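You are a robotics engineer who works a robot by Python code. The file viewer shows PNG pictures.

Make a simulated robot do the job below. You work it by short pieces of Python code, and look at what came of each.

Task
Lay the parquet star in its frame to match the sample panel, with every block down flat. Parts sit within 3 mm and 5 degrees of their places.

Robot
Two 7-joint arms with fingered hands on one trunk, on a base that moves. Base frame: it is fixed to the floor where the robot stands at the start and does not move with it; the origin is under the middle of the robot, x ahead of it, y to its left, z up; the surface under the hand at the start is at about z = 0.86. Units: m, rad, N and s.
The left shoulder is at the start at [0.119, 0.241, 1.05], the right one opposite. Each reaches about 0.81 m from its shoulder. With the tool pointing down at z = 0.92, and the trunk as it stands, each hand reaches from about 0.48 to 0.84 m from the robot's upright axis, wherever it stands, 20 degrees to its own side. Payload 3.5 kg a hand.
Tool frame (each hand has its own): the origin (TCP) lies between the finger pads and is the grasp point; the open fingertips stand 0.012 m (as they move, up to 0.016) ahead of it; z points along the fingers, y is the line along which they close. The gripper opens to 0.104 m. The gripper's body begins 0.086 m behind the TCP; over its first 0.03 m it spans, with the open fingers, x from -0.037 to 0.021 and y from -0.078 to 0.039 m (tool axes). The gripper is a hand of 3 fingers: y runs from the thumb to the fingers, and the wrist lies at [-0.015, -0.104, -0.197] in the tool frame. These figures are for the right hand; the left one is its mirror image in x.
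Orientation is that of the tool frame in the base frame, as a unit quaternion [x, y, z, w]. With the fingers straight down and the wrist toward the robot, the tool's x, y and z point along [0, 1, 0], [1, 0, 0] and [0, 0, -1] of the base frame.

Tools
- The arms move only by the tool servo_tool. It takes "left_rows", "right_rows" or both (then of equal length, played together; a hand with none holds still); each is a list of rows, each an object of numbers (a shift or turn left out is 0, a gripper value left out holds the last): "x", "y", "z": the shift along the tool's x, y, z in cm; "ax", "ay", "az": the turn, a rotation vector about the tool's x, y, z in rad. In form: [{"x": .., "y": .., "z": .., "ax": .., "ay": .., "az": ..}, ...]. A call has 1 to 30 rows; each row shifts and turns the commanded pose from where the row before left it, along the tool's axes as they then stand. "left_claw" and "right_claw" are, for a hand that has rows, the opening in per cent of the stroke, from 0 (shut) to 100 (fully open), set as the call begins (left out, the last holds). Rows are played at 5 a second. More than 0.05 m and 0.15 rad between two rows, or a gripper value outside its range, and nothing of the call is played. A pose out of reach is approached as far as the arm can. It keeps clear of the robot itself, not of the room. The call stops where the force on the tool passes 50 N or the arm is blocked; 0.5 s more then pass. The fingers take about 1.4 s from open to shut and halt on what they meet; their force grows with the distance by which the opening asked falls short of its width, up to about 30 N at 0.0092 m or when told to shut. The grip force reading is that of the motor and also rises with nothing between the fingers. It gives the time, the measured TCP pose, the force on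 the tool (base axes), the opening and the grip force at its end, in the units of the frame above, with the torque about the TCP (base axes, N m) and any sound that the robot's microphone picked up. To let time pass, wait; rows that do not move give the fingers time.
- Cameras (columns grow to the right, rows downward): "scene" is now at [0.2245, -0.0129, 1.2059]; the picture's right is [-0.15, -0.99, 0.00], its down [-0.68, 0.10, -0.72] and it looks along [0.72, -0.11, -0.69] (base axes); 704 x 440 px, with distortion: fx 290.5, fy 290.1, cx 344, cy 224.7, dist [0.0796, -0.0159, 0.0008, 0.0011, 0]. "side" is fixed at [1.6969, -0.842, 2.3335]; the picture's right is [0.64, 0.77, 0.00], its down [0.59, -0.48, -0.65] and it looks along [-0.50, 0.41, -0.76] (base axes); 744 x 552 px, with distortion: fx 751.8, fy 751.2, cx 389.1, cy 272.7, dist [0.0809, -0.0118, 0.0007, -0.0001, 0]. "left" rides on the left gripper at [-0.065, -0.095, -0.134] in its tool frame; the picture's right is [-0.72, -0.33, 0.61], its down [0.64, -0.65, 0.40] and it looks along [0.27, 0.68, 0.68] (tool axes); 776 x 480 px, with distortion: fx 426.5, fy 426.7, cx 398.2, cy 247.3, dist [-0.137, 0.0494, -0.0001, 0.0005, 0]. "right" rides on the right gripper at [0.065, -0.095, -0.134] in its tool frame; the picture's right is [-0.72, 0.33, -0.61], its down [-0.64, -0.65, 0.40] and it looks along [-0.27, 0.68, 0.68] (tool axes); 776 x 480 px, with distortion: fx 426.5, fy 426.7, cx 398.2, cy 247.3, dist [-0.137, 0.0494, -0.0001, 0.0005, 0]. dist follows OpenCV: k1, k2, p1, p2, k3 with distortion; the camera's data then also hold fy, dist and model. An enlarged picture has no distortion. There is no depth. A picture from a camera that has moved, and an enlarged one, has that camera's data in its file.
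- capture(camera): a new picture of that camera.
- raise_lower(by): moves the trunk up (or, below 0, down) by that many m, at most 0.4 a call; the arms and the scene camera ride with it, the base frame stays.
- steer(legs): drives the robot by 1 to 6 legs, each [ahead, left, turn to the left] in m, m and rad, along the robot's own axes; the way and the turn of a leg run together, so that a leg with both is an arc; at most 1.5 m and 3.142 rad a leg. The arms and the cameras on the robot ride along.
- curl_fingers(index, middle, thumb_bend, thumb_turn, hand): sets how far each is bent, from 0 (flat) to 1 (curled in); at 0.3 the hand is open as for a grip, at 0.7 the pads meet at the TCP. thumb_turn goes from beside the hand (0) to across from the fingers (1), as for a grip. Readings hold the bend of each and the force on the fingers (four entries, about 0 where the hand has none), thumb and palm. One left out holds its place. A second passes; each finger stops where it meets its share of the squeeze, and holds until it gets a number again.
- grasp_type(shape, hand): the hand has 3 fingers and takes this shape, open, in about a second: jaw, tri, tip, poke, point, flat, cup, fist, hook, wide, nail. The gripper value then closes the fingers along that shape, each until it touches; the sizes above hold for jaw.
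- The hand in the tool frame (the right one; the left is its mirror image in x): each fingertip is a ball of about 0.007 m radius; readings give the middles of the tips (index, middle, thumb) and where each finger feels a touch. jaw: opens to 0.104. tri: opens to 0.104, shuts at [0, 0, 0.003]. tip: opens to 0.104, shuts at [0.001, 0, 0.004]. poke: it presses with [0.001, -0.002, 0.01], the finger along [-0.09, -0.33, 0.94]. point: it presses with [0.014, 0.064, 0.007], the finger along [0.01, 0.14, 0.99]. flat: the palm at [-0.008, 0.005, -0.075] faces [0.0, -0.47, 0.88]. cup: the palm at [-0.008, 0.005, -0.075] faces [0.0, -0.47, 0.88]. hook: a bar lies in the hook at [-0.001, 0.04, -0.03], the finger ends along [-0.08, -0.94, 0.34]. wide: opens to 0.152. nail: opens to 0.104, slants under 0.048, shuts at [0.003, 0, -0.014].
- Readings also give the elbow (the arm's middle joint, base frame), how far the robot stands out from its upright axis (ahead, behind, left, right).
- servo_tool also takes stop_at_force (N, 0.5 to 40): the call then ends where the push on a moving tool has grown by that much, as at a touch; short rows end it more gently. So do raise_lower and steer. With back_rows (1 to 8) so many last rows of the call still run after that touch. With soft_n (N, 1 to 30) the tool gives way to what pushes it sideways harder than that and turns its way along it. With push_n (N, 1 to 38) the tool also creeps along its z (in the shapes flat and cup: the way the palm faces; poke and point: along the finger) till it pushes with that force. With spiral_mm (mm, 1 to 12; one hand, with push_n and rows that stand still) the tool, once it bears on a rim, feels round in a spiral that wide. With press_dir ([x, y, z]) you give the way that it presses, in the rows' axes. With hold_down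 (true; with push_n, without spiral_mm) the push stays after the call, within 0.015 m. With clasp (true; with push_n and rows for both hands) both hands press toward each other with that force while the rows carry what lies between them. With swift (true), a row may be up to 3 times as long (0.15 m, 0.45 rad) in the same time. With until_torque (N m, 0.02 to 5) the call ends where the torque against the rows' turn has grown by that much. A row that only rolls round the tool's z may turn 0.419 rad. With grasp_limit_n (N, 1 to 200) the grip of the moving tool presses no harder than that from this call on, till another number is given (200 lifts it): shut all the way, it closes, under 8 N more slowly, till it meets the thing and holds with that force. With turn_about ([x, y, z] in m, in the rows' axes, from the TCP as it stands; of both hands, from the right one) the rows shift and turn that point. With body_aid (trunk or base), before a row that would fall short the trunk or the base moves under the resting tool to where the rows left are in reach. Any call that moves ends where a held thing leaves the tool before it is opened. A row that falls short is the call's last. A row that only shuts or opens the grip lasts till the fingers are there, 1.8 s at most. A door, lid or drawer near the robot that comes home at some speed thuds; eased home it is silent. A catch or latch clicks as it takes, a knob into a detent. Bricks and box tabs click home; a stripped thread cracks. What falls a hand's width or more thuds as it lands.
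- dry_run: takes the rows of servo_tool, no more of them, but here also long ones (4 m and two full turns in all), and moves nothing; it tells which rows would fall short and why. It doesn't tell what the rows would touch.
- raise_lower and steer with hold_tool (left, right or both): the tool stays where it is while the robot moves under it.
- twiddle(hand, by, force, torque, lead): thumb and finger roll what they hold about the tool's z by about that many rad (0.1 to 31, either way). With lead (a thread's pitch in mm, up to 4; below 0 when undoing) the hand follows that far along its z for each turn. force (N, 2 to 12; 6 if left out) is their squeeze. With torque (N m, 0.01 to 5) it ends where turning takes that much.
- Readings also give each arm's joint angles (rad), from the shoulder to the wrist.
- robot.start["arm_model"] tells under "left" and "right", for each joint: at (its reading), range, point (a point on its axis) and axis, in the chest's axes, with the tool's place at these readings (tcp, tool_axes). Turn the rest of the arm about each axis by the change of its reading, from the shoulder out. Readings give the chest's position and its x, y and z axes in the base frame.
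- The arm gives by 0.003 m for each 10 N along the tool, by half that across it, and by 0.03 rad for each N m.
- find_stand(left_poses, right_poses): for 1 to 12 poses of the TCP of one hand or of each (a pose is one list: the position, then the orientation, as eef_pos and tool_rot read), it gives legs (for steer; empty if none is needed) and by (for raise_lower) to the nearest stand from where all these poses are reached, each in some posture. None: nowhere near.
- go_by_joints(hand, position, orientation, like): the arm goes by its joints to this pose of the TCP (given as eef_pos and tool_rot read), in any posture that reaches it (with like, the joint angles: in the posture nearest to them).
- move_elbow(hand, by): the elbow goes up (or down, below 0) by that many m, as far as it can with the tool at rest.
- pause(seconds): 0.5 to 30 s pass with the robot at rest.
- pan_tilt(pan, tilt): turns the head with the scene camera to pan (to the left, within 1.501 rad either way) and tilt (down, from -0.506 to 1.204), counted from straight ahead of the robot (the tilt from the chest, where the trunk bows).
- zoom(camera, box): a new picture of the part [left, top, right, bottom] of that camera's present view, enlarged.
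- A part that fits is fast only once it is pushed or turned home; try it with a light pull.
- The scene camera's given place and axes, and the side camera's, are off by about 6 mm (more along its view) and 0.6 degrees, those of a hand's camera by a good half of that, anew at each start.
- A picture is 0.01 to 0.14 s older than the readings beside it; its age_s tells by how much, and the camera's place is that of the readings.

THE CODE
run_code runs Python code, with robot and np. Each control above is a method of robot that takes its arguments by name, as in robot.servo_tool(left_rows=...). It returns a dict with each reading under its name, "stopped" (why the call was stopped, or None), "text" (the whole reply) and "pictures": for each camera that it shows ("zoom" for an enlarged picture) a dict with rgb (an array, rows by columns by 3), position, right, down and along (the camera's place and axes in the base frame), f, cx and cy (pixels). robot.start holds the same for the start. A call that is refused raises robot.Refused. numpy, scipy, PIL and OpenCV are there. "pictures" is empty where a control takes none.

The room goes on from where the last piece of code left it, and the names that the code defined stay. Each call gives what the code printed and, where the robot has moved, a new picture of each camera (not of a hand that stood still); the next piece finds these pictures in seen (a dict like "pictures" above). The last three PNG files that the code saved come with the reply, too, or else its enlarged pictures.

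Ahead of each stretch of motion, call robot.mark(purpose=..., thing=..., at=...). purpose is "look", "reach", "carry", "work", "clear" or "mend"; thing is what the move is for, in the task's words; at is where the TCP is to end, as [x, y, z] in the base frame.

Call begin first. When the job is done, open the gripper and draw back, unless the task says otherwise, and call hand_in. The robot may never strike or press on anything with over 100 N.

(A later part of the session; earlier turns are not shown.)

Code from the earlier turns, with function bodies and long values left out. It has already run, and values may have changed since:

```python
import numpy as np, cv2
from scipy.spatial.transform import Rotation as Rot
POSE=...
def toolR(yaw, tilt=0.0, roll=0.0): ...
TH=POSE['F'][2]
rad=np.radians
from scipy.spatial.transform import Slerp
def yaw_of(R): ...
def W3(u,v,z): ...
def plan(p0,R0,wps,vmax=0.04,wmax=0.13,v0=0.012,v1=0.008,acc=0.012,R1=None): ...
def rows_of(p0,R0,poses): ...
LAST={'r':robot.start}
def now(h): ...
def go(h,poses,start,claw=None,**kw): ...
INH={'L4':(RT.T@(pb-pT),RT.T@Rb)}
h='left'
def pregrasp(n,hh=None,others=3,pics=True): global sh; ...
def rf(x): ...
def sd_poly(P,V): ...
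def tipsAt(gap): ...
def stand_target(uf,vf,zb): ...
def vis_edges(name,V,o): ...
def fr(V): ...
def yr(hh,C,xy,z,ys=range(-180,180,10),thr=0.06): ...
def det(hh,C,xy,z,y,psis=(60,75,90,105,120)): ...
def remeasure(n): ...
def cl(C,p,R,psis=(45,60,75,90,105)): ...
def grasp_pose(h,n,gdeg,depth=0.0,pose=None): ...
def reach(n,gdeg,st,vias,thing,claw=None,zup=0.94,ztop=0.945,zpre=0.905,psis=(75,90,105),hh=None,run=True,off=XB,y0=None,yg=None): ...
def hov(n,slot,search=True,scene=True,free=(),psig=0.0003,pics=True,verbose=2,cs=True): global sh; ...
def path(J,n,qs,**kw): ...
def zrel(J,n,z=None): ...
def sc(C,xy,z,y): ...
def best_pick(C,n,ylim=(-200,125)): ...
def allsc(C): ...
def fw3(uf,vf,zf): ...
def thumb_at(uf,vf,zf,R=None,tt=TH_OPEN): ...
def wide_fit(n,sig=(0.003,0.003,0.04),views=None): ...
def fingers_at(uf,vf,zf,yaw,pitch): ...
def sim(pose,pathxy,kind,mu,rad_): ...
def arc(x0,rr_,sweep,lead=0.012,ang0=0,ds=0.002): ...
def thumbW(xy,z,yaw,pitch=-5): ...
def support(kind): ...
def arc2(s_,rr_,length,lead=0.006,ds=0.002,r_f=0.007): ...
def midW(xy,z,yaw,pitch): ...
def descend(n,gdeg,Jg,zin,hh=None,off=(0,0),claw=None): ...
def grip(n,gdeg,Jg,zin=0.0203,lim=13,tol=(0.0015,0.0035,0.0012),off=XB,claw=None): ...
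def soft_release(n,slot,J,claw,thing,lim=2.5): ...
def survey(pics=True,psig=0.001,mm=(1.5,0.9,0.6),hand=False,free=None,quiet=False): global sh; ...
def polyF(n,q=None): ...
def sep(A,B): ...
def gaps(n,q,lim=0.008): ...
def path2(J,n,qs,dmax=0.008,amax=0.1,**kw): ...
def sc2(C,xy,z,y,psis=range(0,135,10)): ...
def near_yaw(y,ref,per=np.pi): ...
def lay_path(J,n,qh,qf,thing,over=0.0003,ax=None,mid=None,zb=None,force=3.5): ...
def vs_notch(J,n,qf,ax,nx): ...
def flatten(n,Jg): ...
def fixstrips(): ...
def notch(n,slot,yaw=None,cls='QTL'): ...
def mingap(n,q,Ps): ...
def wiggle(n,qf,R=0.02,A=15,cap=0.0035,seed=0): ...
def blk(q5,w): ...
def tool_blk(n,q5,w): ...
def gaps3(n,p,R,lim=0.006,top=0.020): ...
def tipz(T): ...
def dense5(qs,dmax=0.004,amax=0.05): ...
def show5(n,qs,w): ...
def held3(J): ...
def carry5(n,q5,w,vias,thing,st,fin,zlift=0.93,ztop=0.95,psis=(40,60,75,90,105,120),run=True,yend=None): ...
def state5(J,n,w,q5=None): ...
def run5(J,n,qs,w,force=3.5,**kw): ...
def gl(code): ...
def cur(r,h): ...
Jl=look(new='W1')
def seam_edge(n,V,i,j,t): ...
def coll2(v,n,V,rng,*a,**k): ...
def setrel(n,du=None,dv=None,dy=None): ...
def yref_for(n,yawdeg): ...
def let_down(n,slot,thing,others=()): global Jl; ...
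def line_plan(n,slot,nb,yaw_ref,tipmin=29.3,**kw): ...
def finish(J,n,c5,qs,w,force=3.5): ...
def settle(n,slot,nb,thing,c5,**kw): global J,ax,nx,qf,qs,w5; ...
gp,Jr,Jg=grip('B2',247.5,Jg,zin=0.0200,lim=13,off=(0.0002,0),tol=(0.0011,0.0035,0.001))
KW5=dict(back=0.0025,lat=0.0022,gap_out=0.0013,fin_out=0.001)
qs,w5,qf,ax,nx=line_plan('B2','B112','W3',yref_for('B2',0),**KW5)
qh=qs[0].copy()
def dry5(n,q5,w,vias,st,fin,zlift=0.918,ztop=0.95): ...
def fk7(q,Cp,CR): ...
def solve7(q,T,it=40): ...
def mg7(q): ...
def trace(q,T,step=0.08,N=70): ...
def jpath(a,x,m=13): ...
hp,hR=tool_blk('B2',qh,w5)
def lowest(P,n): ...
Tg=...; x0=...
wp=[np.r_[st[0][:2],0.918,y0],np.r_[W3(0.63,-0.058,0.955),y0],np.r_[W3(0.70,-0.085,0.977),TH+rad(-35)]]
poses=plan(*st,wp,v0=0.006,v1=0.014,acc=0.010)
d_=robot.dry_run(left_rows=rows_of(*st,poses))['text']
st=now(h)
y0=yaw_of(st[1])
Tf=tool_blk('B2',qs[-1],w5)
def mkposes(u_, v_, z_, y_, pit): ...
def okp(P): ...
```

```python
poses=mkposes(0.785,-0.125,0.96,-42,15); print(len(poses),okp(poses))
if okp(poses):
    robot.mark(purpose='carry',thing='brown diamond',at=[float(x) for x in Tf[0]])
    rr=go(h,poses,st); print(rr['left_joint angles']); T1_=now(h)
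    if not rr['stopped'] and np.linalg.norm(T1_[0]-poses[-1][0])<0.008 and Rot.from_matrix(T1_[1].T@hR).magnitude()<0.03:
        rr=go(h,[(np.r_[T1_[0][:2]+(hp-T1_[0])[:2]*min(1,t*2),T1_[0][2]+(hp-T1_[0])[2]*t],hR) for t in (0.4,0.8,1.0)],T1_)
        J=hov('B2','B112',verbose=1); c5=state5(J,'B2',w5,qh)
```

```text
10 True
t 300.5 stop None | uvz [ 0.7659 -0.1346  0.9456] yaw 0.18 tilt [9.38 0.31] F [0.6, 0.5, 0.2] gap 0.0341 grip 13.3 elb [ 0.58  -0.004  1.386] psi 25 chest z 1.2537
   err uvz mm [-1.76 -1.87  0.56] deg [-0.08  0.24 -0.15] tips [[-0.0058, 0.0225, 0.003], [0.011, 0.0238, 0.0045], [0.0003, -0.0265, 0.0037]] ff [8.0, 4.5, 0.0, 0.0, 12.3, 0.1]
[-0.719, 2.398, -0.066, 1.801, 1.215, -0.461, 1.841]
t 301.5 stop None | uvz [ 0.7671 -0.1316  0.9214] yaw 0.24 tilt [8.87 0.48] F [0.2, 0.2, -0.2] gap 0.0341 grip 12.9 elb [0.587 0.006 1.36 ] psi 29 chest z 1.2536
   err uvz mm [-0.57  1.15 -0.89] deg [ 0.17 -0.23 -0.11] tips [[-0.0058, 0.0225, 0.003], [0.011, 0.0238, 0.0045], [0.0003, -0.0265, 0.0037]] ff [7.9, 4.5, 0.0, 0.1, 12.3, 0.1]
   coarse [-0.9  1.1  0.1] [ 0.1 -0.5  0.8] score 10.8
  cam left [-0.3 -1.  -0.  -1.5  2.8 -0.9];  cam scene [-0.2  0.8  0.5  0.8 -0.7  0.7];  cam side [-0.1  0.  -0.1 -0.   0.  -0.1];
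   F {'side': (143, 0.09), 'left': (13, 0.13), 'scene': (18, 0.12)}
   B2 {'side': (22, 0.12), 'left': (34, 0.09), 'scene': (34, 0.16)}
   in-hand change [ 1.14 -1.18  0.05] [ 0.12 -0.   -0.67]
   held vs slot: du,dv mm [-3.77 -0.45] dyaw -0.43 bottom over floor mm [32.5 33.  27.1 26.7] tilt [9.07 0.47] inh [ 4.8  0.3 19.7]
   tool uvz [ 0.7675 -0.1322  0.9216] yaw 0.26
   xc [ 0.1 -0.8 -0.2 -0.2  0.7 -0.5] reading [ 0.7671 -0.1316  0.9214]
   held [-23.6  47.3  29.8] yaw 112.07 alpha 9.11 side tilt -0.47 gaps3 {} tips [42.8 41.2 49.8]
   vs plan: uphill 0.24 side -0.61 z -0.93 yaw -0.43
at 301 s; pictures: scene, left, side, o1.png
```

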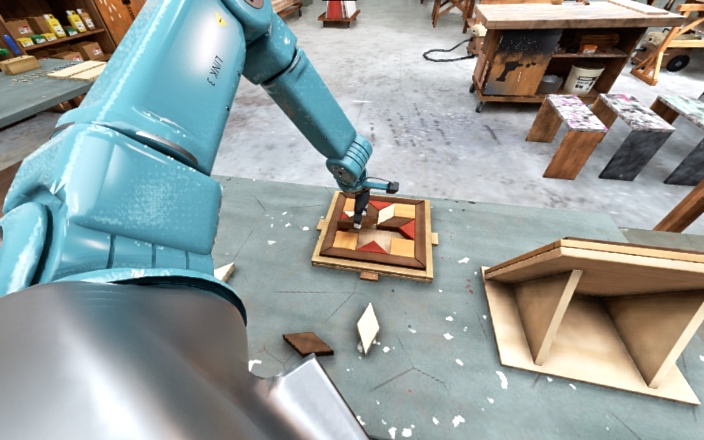

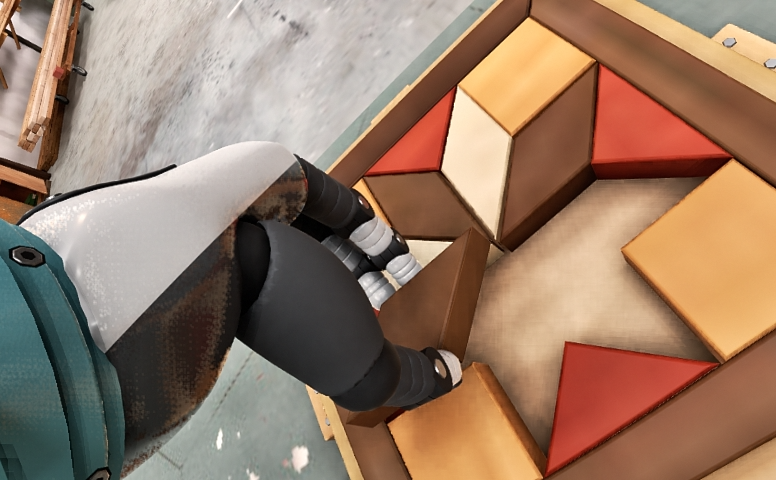

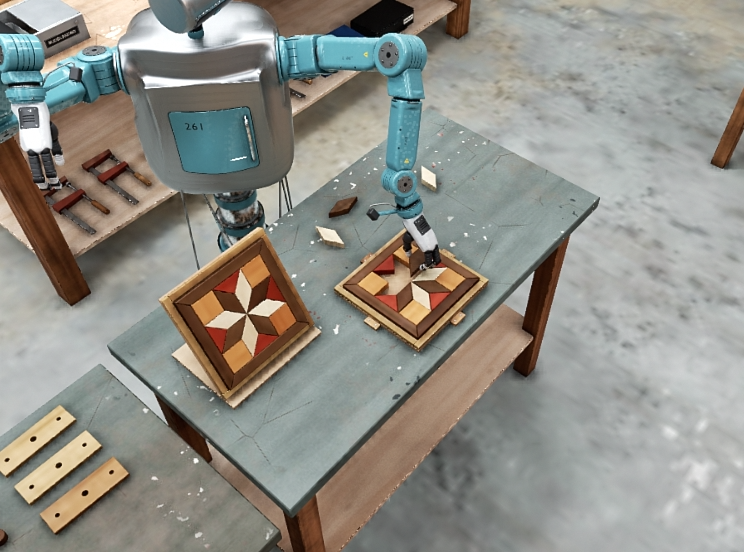

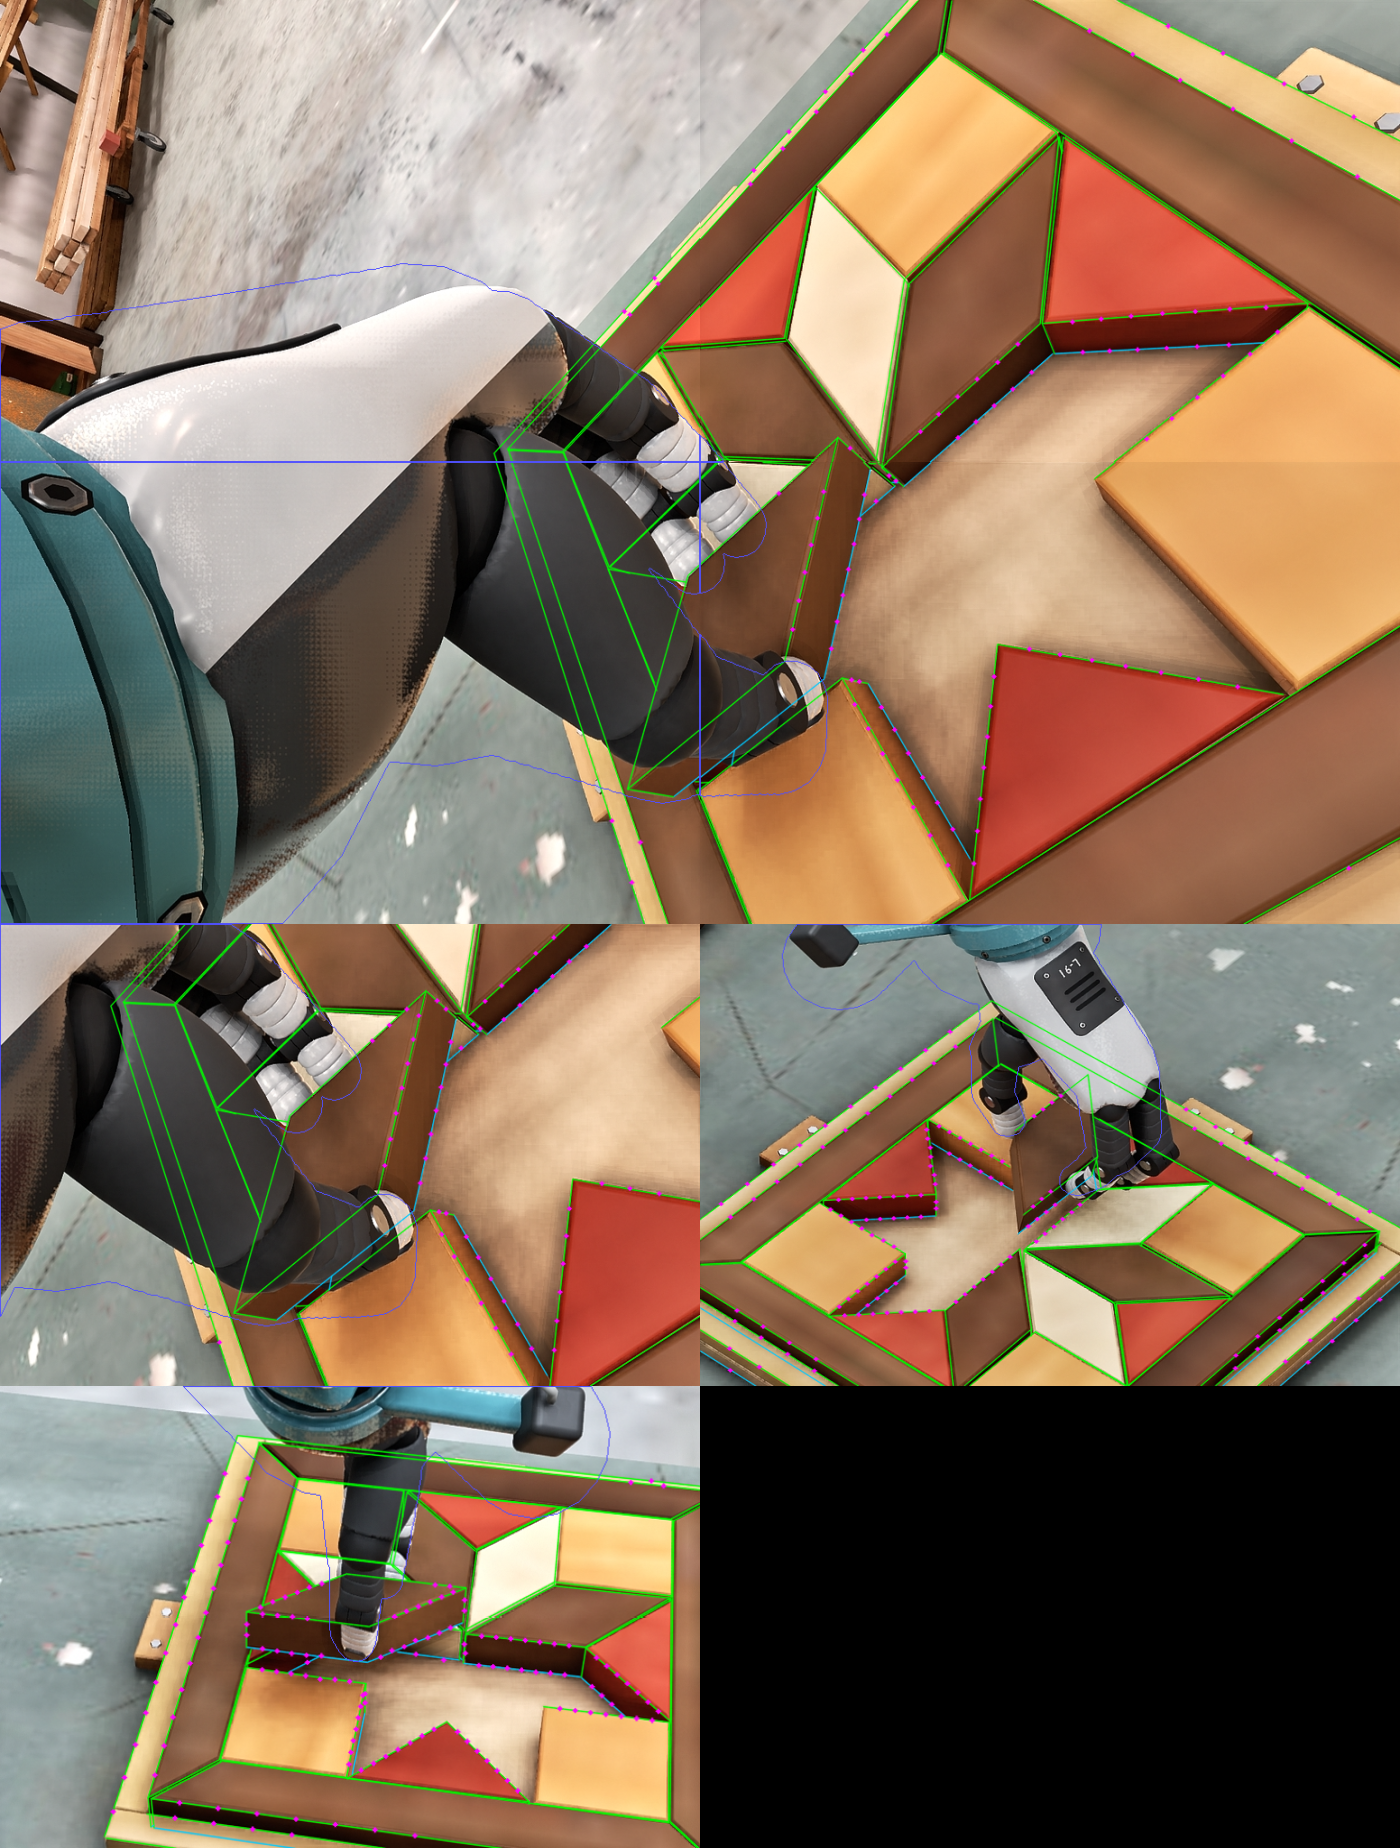

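```python
qs,w5,qf,ax,nx=line_plan('B2','B112','W3',c5[2],**KW5)
rr=run5(J,'B2',qs[:3],w5)
J=hov('B2','B112',search=False,verbose=1,pics=False); c5=state5(J,'B2',w5,qs[2])
g_=gaps('B2',c5[:3],0.005); print('flat gaps',g_)
if not rr['stopped'] and g_['Q3']>0.5 and g_['T2']>0.8 and held3(J)[0][2]<0.0212:
    ok,c5=settle('B2','B112','W3','brown diamond',c5,**KW5); print(ok)
    if ok: let_down('B2','B112','brown diamond')
```

```text
wall Q3 final vs nominal [-0.3  1.2] {'L2': -0.1, 'Q3': 1.0, 'T2': 0.4, 'B1': 3.2, 'W1': 3.2, 'B4': 2.7, 'W3': 0.8}
t 302.6 stop None | uvz [ 0.7712 -0.1337  0.9096] yaw 0.72 tilt [9.   0.88] F [0.5, -0.2, 0.0] gap 0.0338 grip 12.7 elb [ 0.596 -0.     1.35 ] psi 28 chest z 1.2536
   err uvz mm [-0.   -0.71 -0.89] deg [-0.02  0.1   0.21] tips [[-0.0049, 0.023, 0.0038], [0.0106, 0.0235, 0.004], [0.0003, -0.0265, 0.0037]] ff [7.9, 4.3, 0.0, 0.1, 12.0, 0.1]
  cam left [-0.8 -0.3 -0.8 -3.3  1.5 -1.8];  cam scene [-0.2  0.8  0.5  0.8 -0.7  0.8];  cam side [-0.   0.  -0.1 -0.   0.   0. ];
   F {'side': (147, 0.1), 'left': (10, 0.22), 'scene': (22, 0.11)}
   B2 {'side': (14, 0.12), 'left': (34, 0.12), 'scene': (31, 0.08)}
   in-hand change [ 0.25 -0.34 -0.13] [ 0.31  0.84 -0.74]
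   held vs slot: du,dv mm [-0.96 -1.32] dyaw 0.72 bottom over floor mm [22.9 22.1 15.  15.8] tilt [ 9.53 -0.73] inh [ 5.  -0.  19.5]
   tool uvz [ 0.7707 -0.1335  0.9105] yaw 0.87
   xc [-0.3  0.3 -1.7 -0.4 -1.4 -1.4] reading [ 0.7712 -0.1337  0.9096]
   held [-20.8  46.5  19. ] yaw 113.22 alpha 9.57 side tilt 0.73 gaps3 {'T2': 2.7, 'B1': 1.6, 'W1': 1.1, 'B4': 0.6, 'W3': 0.1} tips [30.7 30.6 38.8]
   vs plan: uphill 0.93 side 0.26 z 0.21 yaw 0.72
flat gaps {'L2': 2.7, 'Q3': -0.2, 'T2': 3.1, 'B1': 1.5, 'W1': 1.9, 'B4': 1.1, 'W3': 0.9}
at 303 s; pictures: scene, left, side, 2040_zoom.png, 2041_zoom.png, 2042_zoom.png
```

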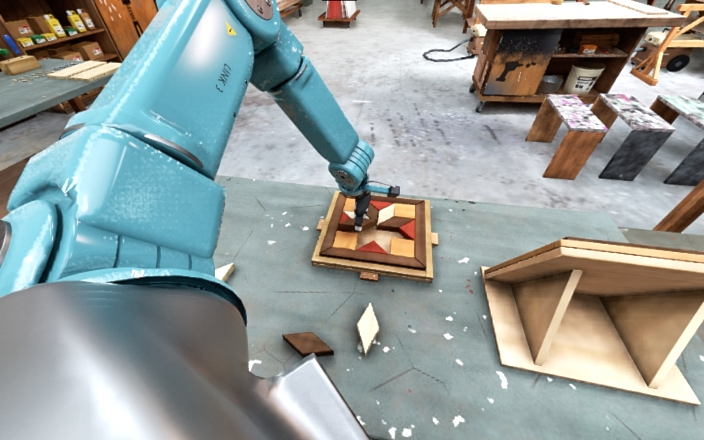

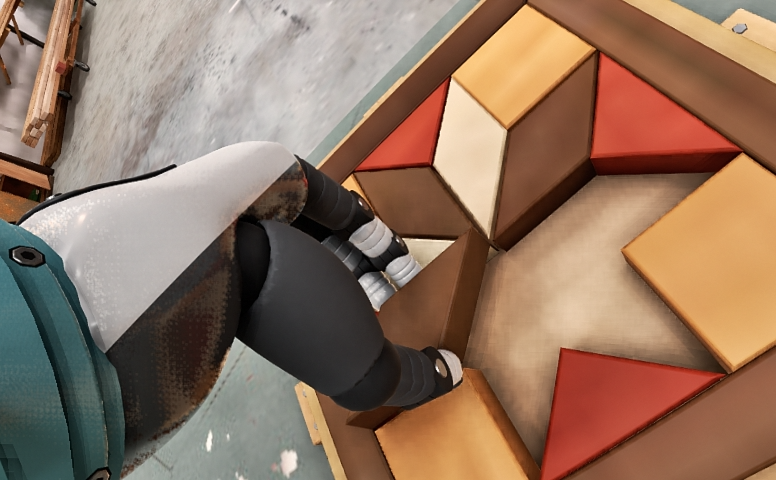

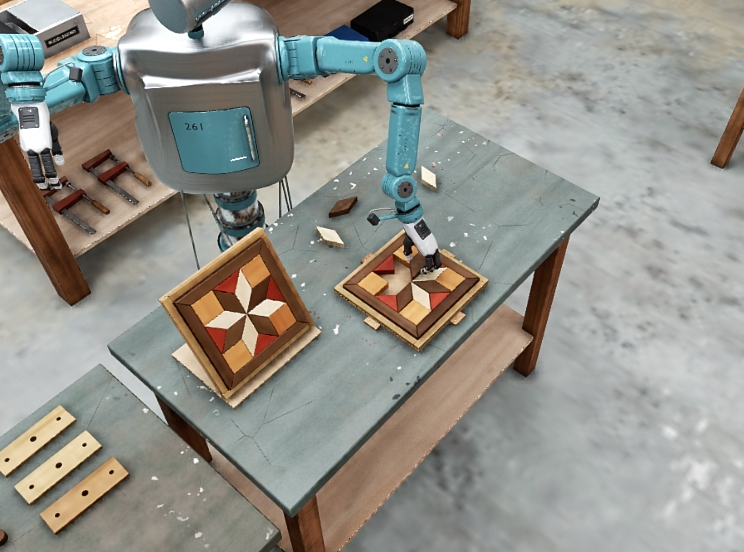

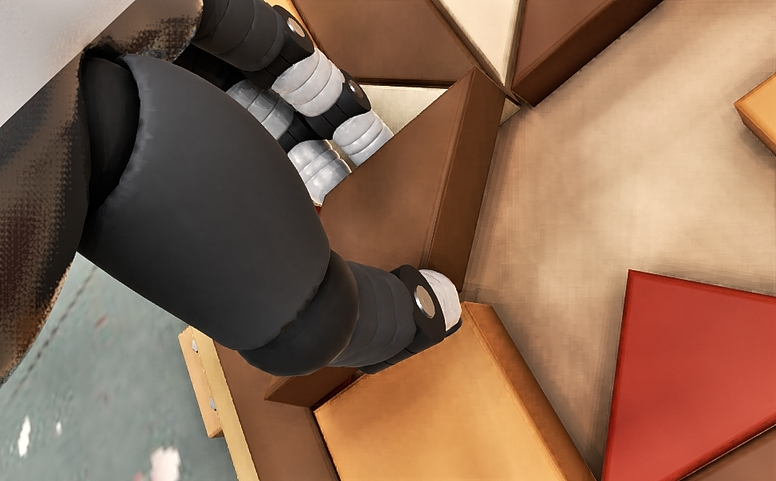

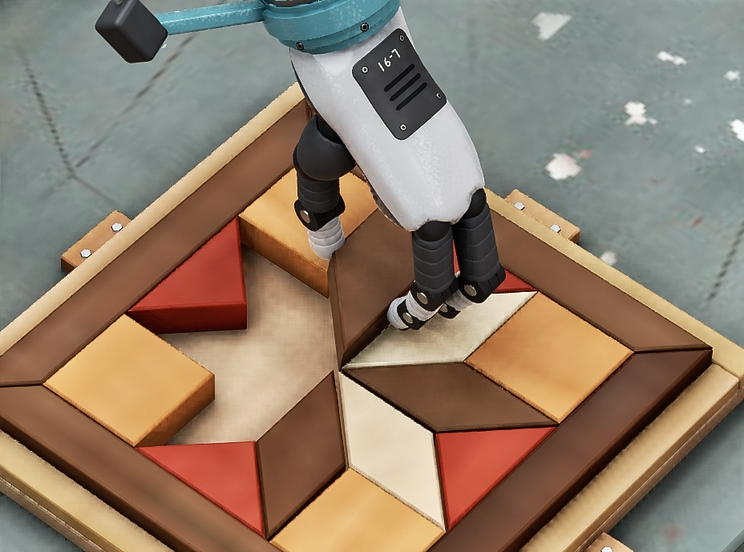

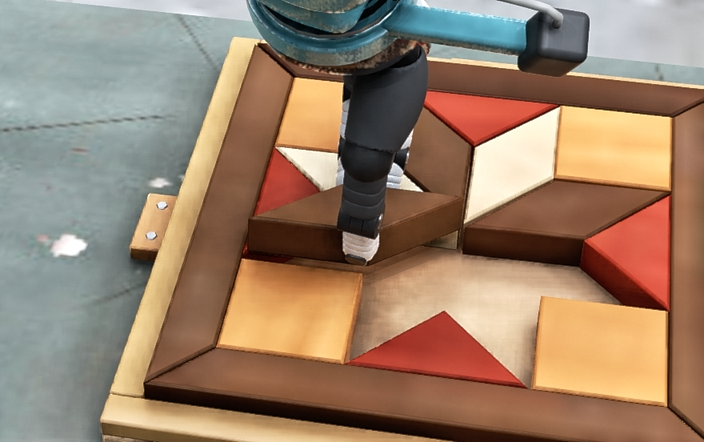

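```python
def finish(J,n,c5,qs,w,force=3.5):
    m=qs[2]*0.9+qs[3]*0.1; seq=[c5,m]+[q for i,q in enumerate(qs[3:]) if i==0 or np.abs(q-qs[2+i]).max()>1e-4]
    return go(h,[tool_blk(n,q,w) for q in dense5(seq,dmax=0.004,amax=0.05)[1:]],J['tool'],stop_at_force=force)
KW5=dict(back=0.0025,lat=0.0022,gap_out=0.0016,fin_out=0.0011)
ok,c5=settle('B2','B112','W3','brown diamond',c5,**KW5); print(ok)
if ok: let_down('B2','B112','brown diamond')
```

```text
wall Q3 final vs nominal [-0.2  1.2] {'L2': -0.1, 'Q3': 1.1, 'T2': 0.3, 'B1': 3.3, 'W1': 3.2, 'B4': 2.6, 'W3': 0.7}
t 304.2 stop None | uvz [ 0.767  -0.1305  0.9057] yaw -0.39 tilt [-0.54  0.04] F [0.2, -0.3, 0.0] gap 0.0335 grip 12.9 elb [0.594 0.037 1.326] psi 38 chest z 1.2536
   err uvz mm [-1.14 -0.36 -0.55] deg [ 0.09 -0.14 -0.15] tips [[-0.0049, 0.023, 0.0038], [0.0106, 0.0235, 0.004], [0.0003, -0.0265, 0.0037]] ff [7.7, 4.4, 0.0, 0.1, 12.0, 0.1]
  cam left [-0.9 -1.2  0.6 -1.3  2.2 -1.3];  cam scene [ 0.3  0.6  0.6  0.5 -1.4  0.3];  cam side [-0.1  0.  -0.1 -0.   0.   0. ];
   F {'side': (142, 0.1), 'left': (12, 0.17), 'scene': (22, 0.03)}
   B2 {'side': (12, 0.12), 'left': (35, 0.09), 'scene': (26, 0.07)}
   in-hand change [ 0.09 -0.16  0.1 ] [ 0.33  0.02 -0.29]
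   held vs slot: du,dv mm [-0.3   1.31] dyaw 0.18 bottom over floor mm [14.1 14.2 14.  14. ] tilt [0.29 0.03] inh [ 5.1 -0.2 19.7]
   tool uvz [ 0.7682 -0.1307  0.906 ] yaw -0.35
   xc [-0.4 -1.2 -0.1 -1.2 -0.4  0.8] reading [ 0.767  -0.1305  0.9057]
   held [-20.1  49.1  14.1] yaw 112.68 alpha 0.29 side tilt -0.03 gaps3 {'L2': -0.1, 'Q3': 0.9, 'T2': 0.4, 'B1': 3.4, 'W1': 3.5, 'B4': 2.6, 'W3': 0.7} tips [30.1 29.9 29.8]
   vs plan: uphill 0.07 side 0.43 z -0.30 yaw 0.18
   vs notch: along 0.10 across 0.04 yaw 0.18 {'L2': -0.1, 'Q3': 0.9, 'T2': 0.4, 'B1': 3.4, 'W1': 3.3, 'B4': 2.7, 'W3': 0.7}
True
  released t 305.5 None gap 0.0502 F [0.4, 0.0, 0.2] ff [0.1, 0.1, 0.1, 0.0, 0.0, 0.0]
   wide fit [-1.1 -3.4] -0.2 score 55.5
  cam left [-0.7 -1.5  0.3 -2.8  0.4 -1.3];  cam side [-0.   0.  -0.1 -0.   0.   0.1];
   F {'side': (102, 0.09), 'left': (13, 0.19)}
L4 Lnear du,dv [-0.36 -0.86] dyaw 0.06
T3 Tnear du,dv [-0.62  0.97] dyaw 0.62
L2 Lleft du,dv [-0.74  0.05] dyaw 0.03
L3 Lright du,dv [ 0.04 -0.11] dyaw 0.11
T4 Tfar du,dv [ 0.4 -0.5] dyaw -0.02
Q4 Q225 du,dv [-0.62 -0.2 ] dyaw 0.31
Q3 Q135 du,dv [-0.73  0.26] dyaw -0.12
L1 Lfar du,dv [0.04 0.95] dyaw 0.27
T2 Tleft du,dv [0.44 0.45] dyaw 0.56
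T1 Tright du,dv [-1.1  -0.25] dyaw 0.36
Q2 Q315 du,dv [ 0.48 -0.17] dyaw 0.14
Q1 Q45 du,dv [-0.46  0.29] dyaw 0.38
B1 B292 du,dv [-1.29 -0.34] dyaw 0.96
W1 W337 du,dv [ 0.5  -0.62] dyaw 0.30
B4 B22 du,dv [-0.47 -0.82] dyaw 0.31
W3 W67 du,dv [-0.16 -0.13] dyaw 0.07
B2 B112 du,dv [-1.33 -2.06] dyaw -0.18
at 306 s; pictures: scene, left, side, o1.png
```

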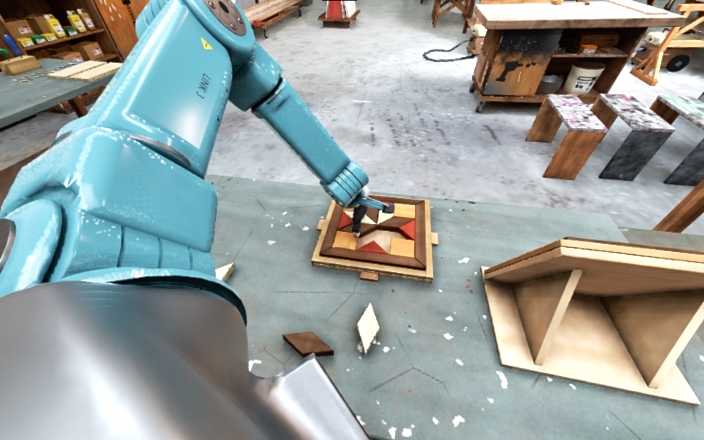

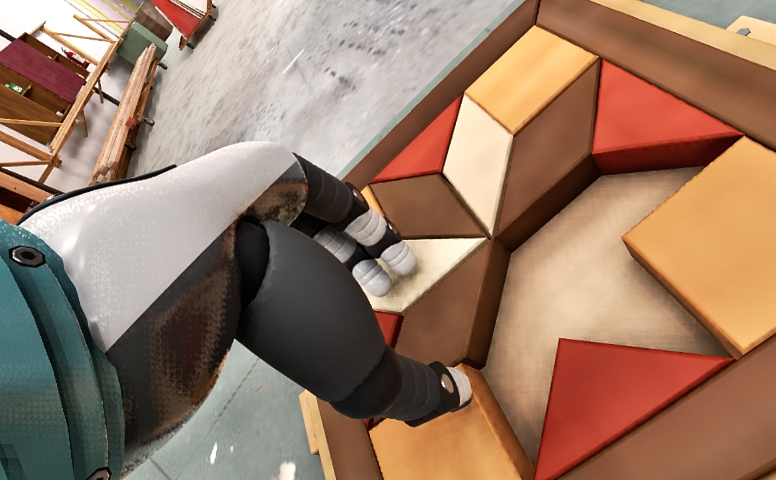

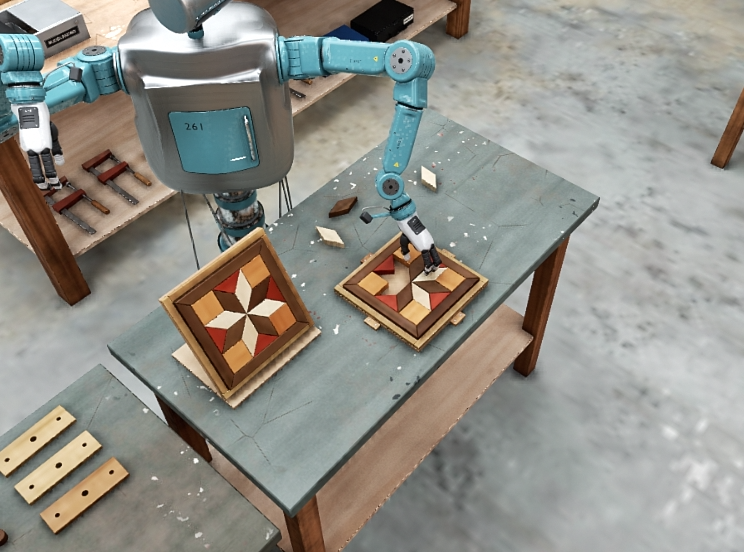

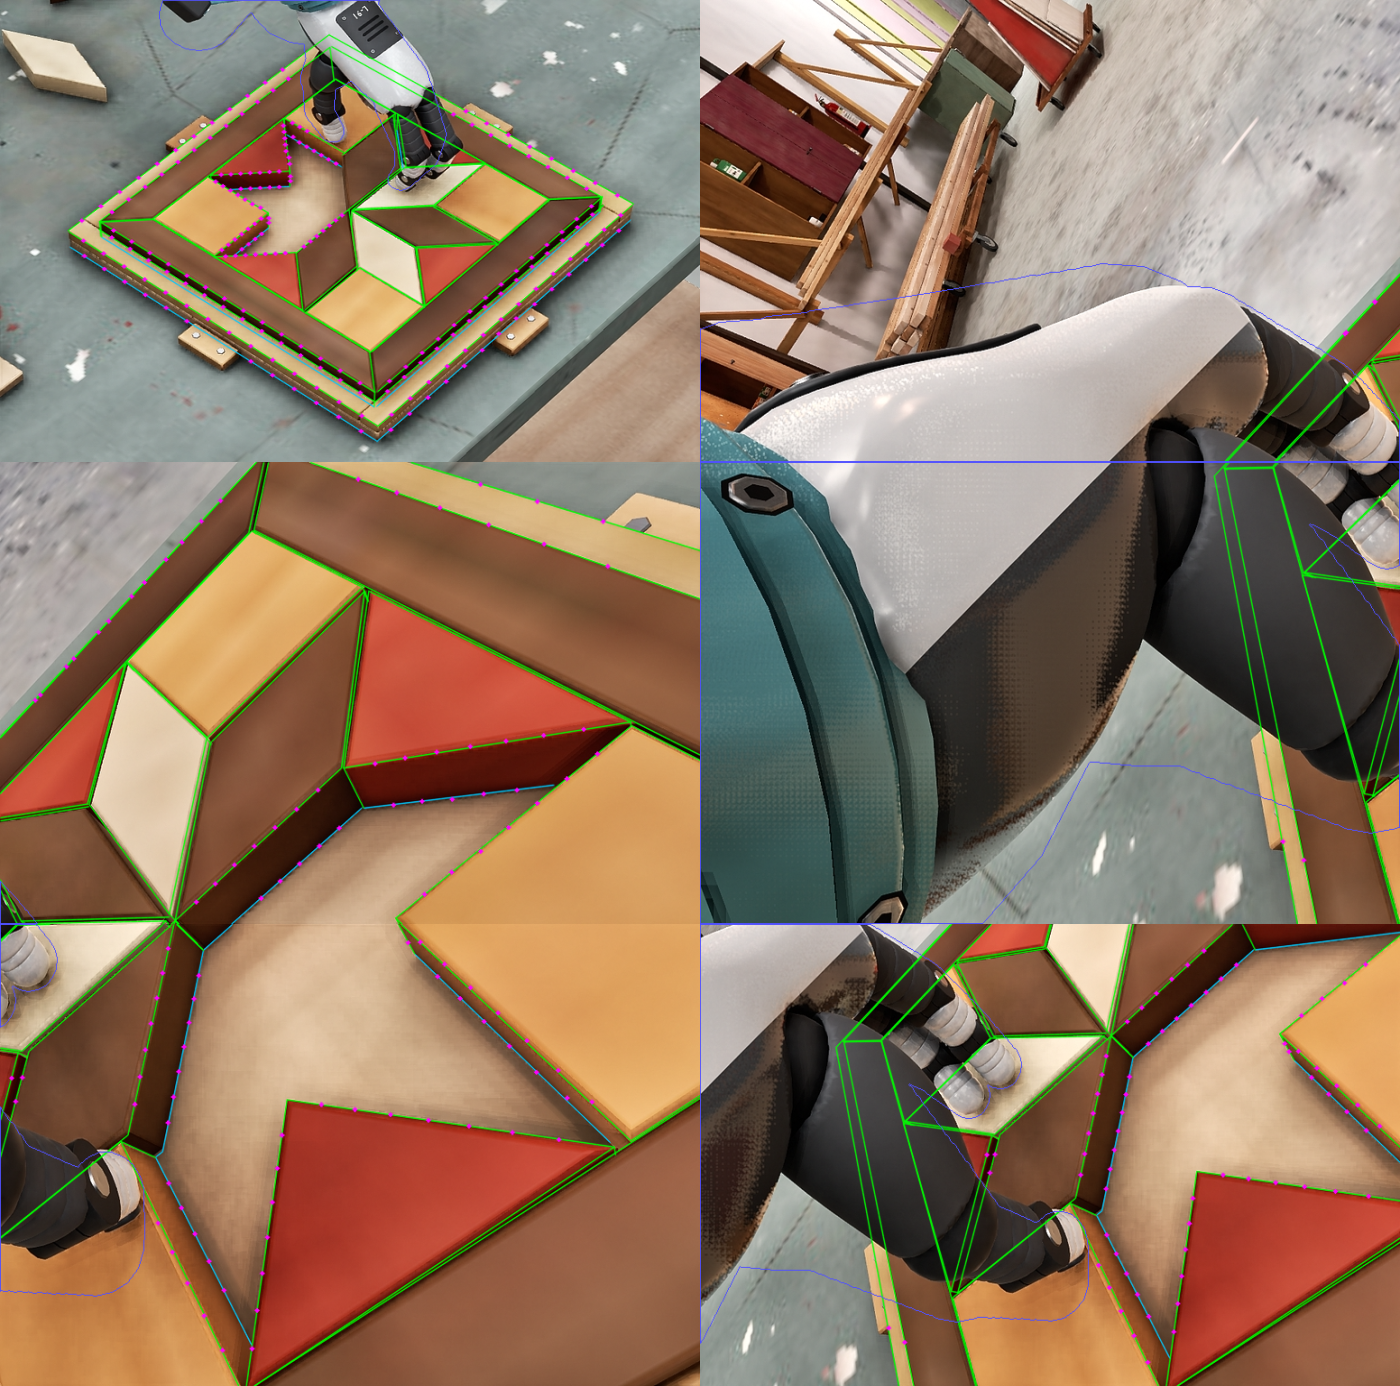

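```python
INH['W2']=(np.array([-0.003,-0.0005,0.0198]),grasp_pose(h,'W2',112.5)[1].T@Rot.from_euler('z',POSE['W2'][2]).as_matrix())
INH['W4']=(np.array([0.0052,-0.0005,0.0198]),grasp_pose(h,'W4',247.5)[1].T@Rot.from_euler('z',POSE['W4'][2]).as_matrix())
tips_save=LAST['r']['left_fingertips']; LAST['r']['left_fingertips']=[[-0.006,0.0225,0.004],[0.011,0.0233,0.0043],[0,-0.026,0.003]]
qsA,wA,*_=line_plan('W2','W157','B2',yref_for('W2',-90),back=0.0015,lat=0.005,gap_out=0.0012,fin_out=0.001); show5('W2',qsA,wA)
qsB,wB,*_=line_plan('W4','W247','B1',yref_for('W4',-45),back=0.0015,lat=0.004,gap_out=0.0012,fin_out=0.001); show5('W4',qsB,wB)
LAST['r']['left_fingertips']=tips_save
st=Jl['tool']
def trip(n,gdeg,qs_,w_):
    g,Rg,_=grasp_pose(h,n,gdeg); Th=tool_blk(n,qs_[0],w_); Tf=tool_blk(n,qs_[-1],w_); up=lambda T,z:(np.r_[T[0][:2],z],T[1])
    P=[up(st,0.945),(np.r_[g[:2],0.945],Rg),(np.r_[g[:2],0.88],Rg),(np.r_[g[:2],0.935],Rg),up(Th,0.95),Th,Tf]
    return robot.dry_run(left_rows=rows_of(*st,P))['text'][:300]
print(trip('W2',112.5,qsA,wA)); print(trip('W4',247.5,qsB,wB)); print(LAST['r']['left_joint angles'])
```

```text
wall T3 final vs nominal [0.1 0.9] {'L4': 1.6, 'T3': 1.0, 'Q3': -0.0, 'B1': 2.7, 'W1': 2.4, 'B4': 2.2, 'W3': 0.9, 'B2': -2.6}
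  [-51.5  16.1  26.7] [157.5   9. ] {} tips [45.2 43.1 40.2]
  [-51.5  16.1  22.7] [157.5   9. ] {'Q3': 4.8, 'B1': 2.9, 'W1': 5.8, 'B4': 5.6, 'B2': 3.6} tips [41.2 39.1 36.2]
  [-51.5  16.1  18.7] [157.5   9. ] {'Q3': 4.3, 'B1': 2.5, 'W1': 5.2, 'B4': 4.9, 'W3': 5.8, 'B2': 2.9} tips [37.2 35.1 32.2]
  [-49.3  18.2  18.7] [157.5   9. ] {'Q3': 2.1, 'B1': 0.5, 'W1': 2.4, 'B4': 1.8, 'W3': 2.7, 'B2': -0.2} tips [37.2 35.1 32.2]
  [-47.2  20.4  18.7] [157.5   9. ] {'Q3': -0.0, 'B1': 2.2, 'W1': 2.4, 'B4': 1.6, 'W3': 0.0, 'B2': -3.3} tips [37.2 35.1 32.2]
  [-47.2  20.4  18. ] [157.5   6.8] {'L4': 5.6, 'T3': 3.7, 'Q3': 0.0, 'B1': 2.3, 'W1': 2.4, 'B4': 1.6, 'W3': 0.1, 'B2': -3.2} tips [35.8 34.2 32.3]
  [-47.2  20.4  17.2] [157.5   4.5] {'L4': 2.2, 'T3': 1.3, 'Q3': 0.1, 'B1': 2.4, 'W1': 2.4, 'B4': 1.6, 'W3': 0.1, 'B2': -3.1} tips [34.4 33.2 32.4]
  [-47.2  20.4  16.5] [157.5   2.2] {'L4': 2.2, 'T3': 1.2, 'Q3': 0.2, 'B1': 2.4, 'W1': 2.4, 'B4': 1.6, 'W3': 0.2, 'B2': -3.0} tips [33.  32.2 32.5]
  [-47.2  20.4  15.7] [157.5   0. ] {'L4': 2.1, 'T3': 1.2, 'Q3': 0.3, 'B1': 2.4, 'W1': 2.1, 'B4': 1.6, 'W3': 0.3, 'B2': -2.8} tips [31.5 31.2 32.5]
  [-47.2  20.4  14.1] [157.5   0. ] {'L4': 2.1, 'T3': 1.2, 'Q3': 0.3, 'B1': 2.4, 'W1': 2.1, 'B4': 1.6, 'W3': 0.3, 'B2': -2.8} tips [29.9 29.6 30.9]
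  [-48.1  21.1  14.1] [157.5   0. ] {'L4': 1.2, 'T3': 1.0, 'Q3': -0.4, 'B1': 3.0, 'W1': 2.8, 'B4': 2.7, 'W3': 1.3, 'B2': -2.6} tips [29.9 29.6 30.9]
wall Q4 final vs nominal [-0.2 -0.3] {'L3': 1.0, 'Q4': 1.0, 'T1': -0.1, 'B1': -1.3, 'W1': 1.7, 'B4': 0.9, 'W3': 0.7, 'B2': 0.7}
  [-25.  -47.5  26.7] [67.5  9. ] {} tips [41.  38.8 46.7]
  [-25.  -47.5  22.7] [67.5  9. ] {'T1': 4.1, 'B1': 3.9, 'W3': 5.9, 'B2': 2.1} tips [37.  34.8 42.7]
  [-25.  -47.5  18.7] [67.5  9. ] {'T1': 3.6, 'B1': 3.3, 'B4': 5.4, 'W3': 5.3, 'B2': 1.7} tips [33.  30.8 38.7]
  [-22.4 -47.5  18.7] [67.5  9. ] {'T1': 1.8, 'B1': 0.7, 'W1': 3.6, 'B4': 2.8, 'W3': 2.7, 'B2': -0.2} tips [33.  30.8 38.7]
  [-19.8 -47.5  18.7] [67.5  9. ] {'T1': -0.1, 'B1': -1.9, 'W1': 1.0, 'B4': 0.2, 'W3': 1.0, 'B2': 0.3} tips [33.  30.8 38.7]
  [-19.8 -47.5  18. ] [67.5  6.8] {'L3': 4.0, 'Q4': 3.7, 'T1': -0.0, 'B1': -1.9, 'W1': 1.1, 'B4': 0.3, 'W3': 1.0, 'B2': 0.3} tips [32.7 30.9 37.2]
  [-19.8 -47.5  17.2] [67.5  4.5] {'L3': 1.6, 'Q4': 1.3, 'T1': 0.0, 'B1': -1.8, 'W1': 1.2, 'B4': 0.4, 'W3': 1.0, 'B2': 0.4} tips [32.3 31.  35.7]
  [-19.8 -47.5  16.5] [67.5  2.2] {'L3': 1.6, 'Q4': 1.2, 'T1': 0.1, 'B1': -1.6, 'W1': 1.3, 'B4': 0.5, 'W3': 1.0, 'B2': 0.4} tips [31.9 31.1 34.1]
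  [-19.8 -47.5  15.7] [67.5  0. ] {'L3': 1.6, 'Q4': 1.2, 'T1': 0.2, 'B1': -1.5, 'W1': 1.5, 'B4': 0.7, 'W3': 0.5, 'B2': 0.4} tips [31.5 31.2 32.5]
  [-19.8 -47.5  14.1] [67.5  0. ] {'L3': 1.6, 'Q4': 1.2, 'T1': 0.2, 'B1': -1.5, 'W1': 1.5, 'B4': 0.7, 'W3': 0.5, 'B2': 0.4} tips [29.9 29.6 30.9]
  [-20.  -48.6  14.1] [67.5  0. ] {'L3': 0.5, 'Q4': 1.0, 'T1': -0.4, 'B1': -1.3, 'W1': 1.7, 'B4': 0.9, 'W3': 1.0, 'B2': 1.1} tips [29.9 29.6 30.9]
every row is in reach
left fingertips at the last pose, as now bent (base frame): [[0.76, -0.061, 0.901], [0.776, -0.058, 0.901], [0.755, 0.006, 0.902]]
every row is in reach
left fingertips at the last pose, as now bent (base frame): [[0.817, -0.12, 0.902], [0.827, -0.106, 0.902], [0.766, -0.076, 0.902]]
[-0.883, 2.187, 0.138, 1.871, 0.654, -0.742, 2.175]
at 306 s; pictures: scene, side
```

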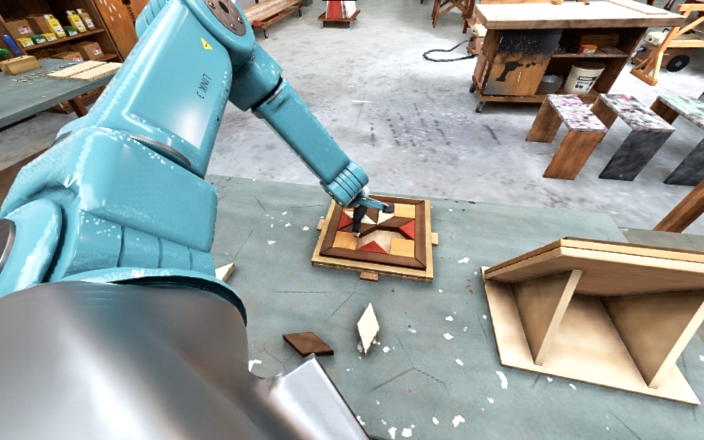

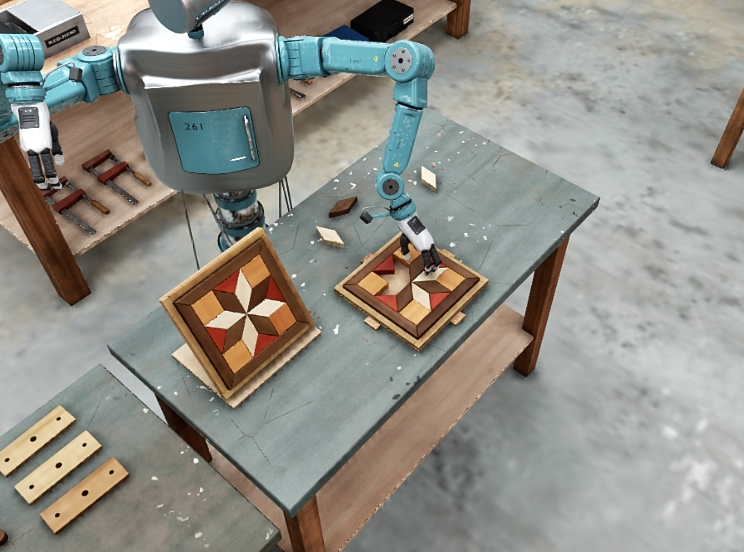

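```python
rr=reach('W2',112.5,st,[(0.67,0.01,0.95,-47)],'cream diamond',off=(0,0),ztop=0.94,psis=(60,75,90,105,120))
if rr: print(rr['left_joint angles']); Jg=pregrasp('W2')
```

```text
17 rows; hand-sample 0.212; reach 0.335..0.438 margin [-1.57 -0.66 -0.07  0.18  0.23] arm clear [0.253 0.253 0.217 0.168 0.119]
   grip yaw -94.2
t 309.3 stop None | uvz [0.5742 0.1606 0.903 ] yaw -94.36 tilt [0.1  0.33] F [-0.5, 0.3, -0.9] gap 0.0502 grip 0.0 elb [0.411 0.245 1.307] psi 40 chest z 1.254
   err uvz mm [ 0.82  2.51 -1.98] deg [ 0.13 -0.32 -0.15] tips [[-0.0067, 0.0327, 0.0038], [0.0101, 0.0321, 0.0037], [0.0, -0.0343, 0.0038]] ff [0.0, 0.0, 0.0, 0.0, 0.0, 0.0]
[1.126, 2.087, -1.983, 1.62, -0.379, 0.929, 0.932]
  cam left [-3.6 -1.1 -1.1 -4.7  7.8 -2. ];
   B3 {'left': (75, 0.09)}
   W4 {'left': (64, 0.35)}
   W2 {'left': (29, 0.05)}
   W2 coarse [-1.6  0.1 -0.4 -1.8  1.8  0.8] moved [-0.1  -0.45] -0.04 tool [0.5752 0.1606 0.9053] cam [0.5742 0.1606 0.903 ] eef [0.5764 0.1602 0.9033]
at 309 s; pictures: scene, left, side, o1.png
```

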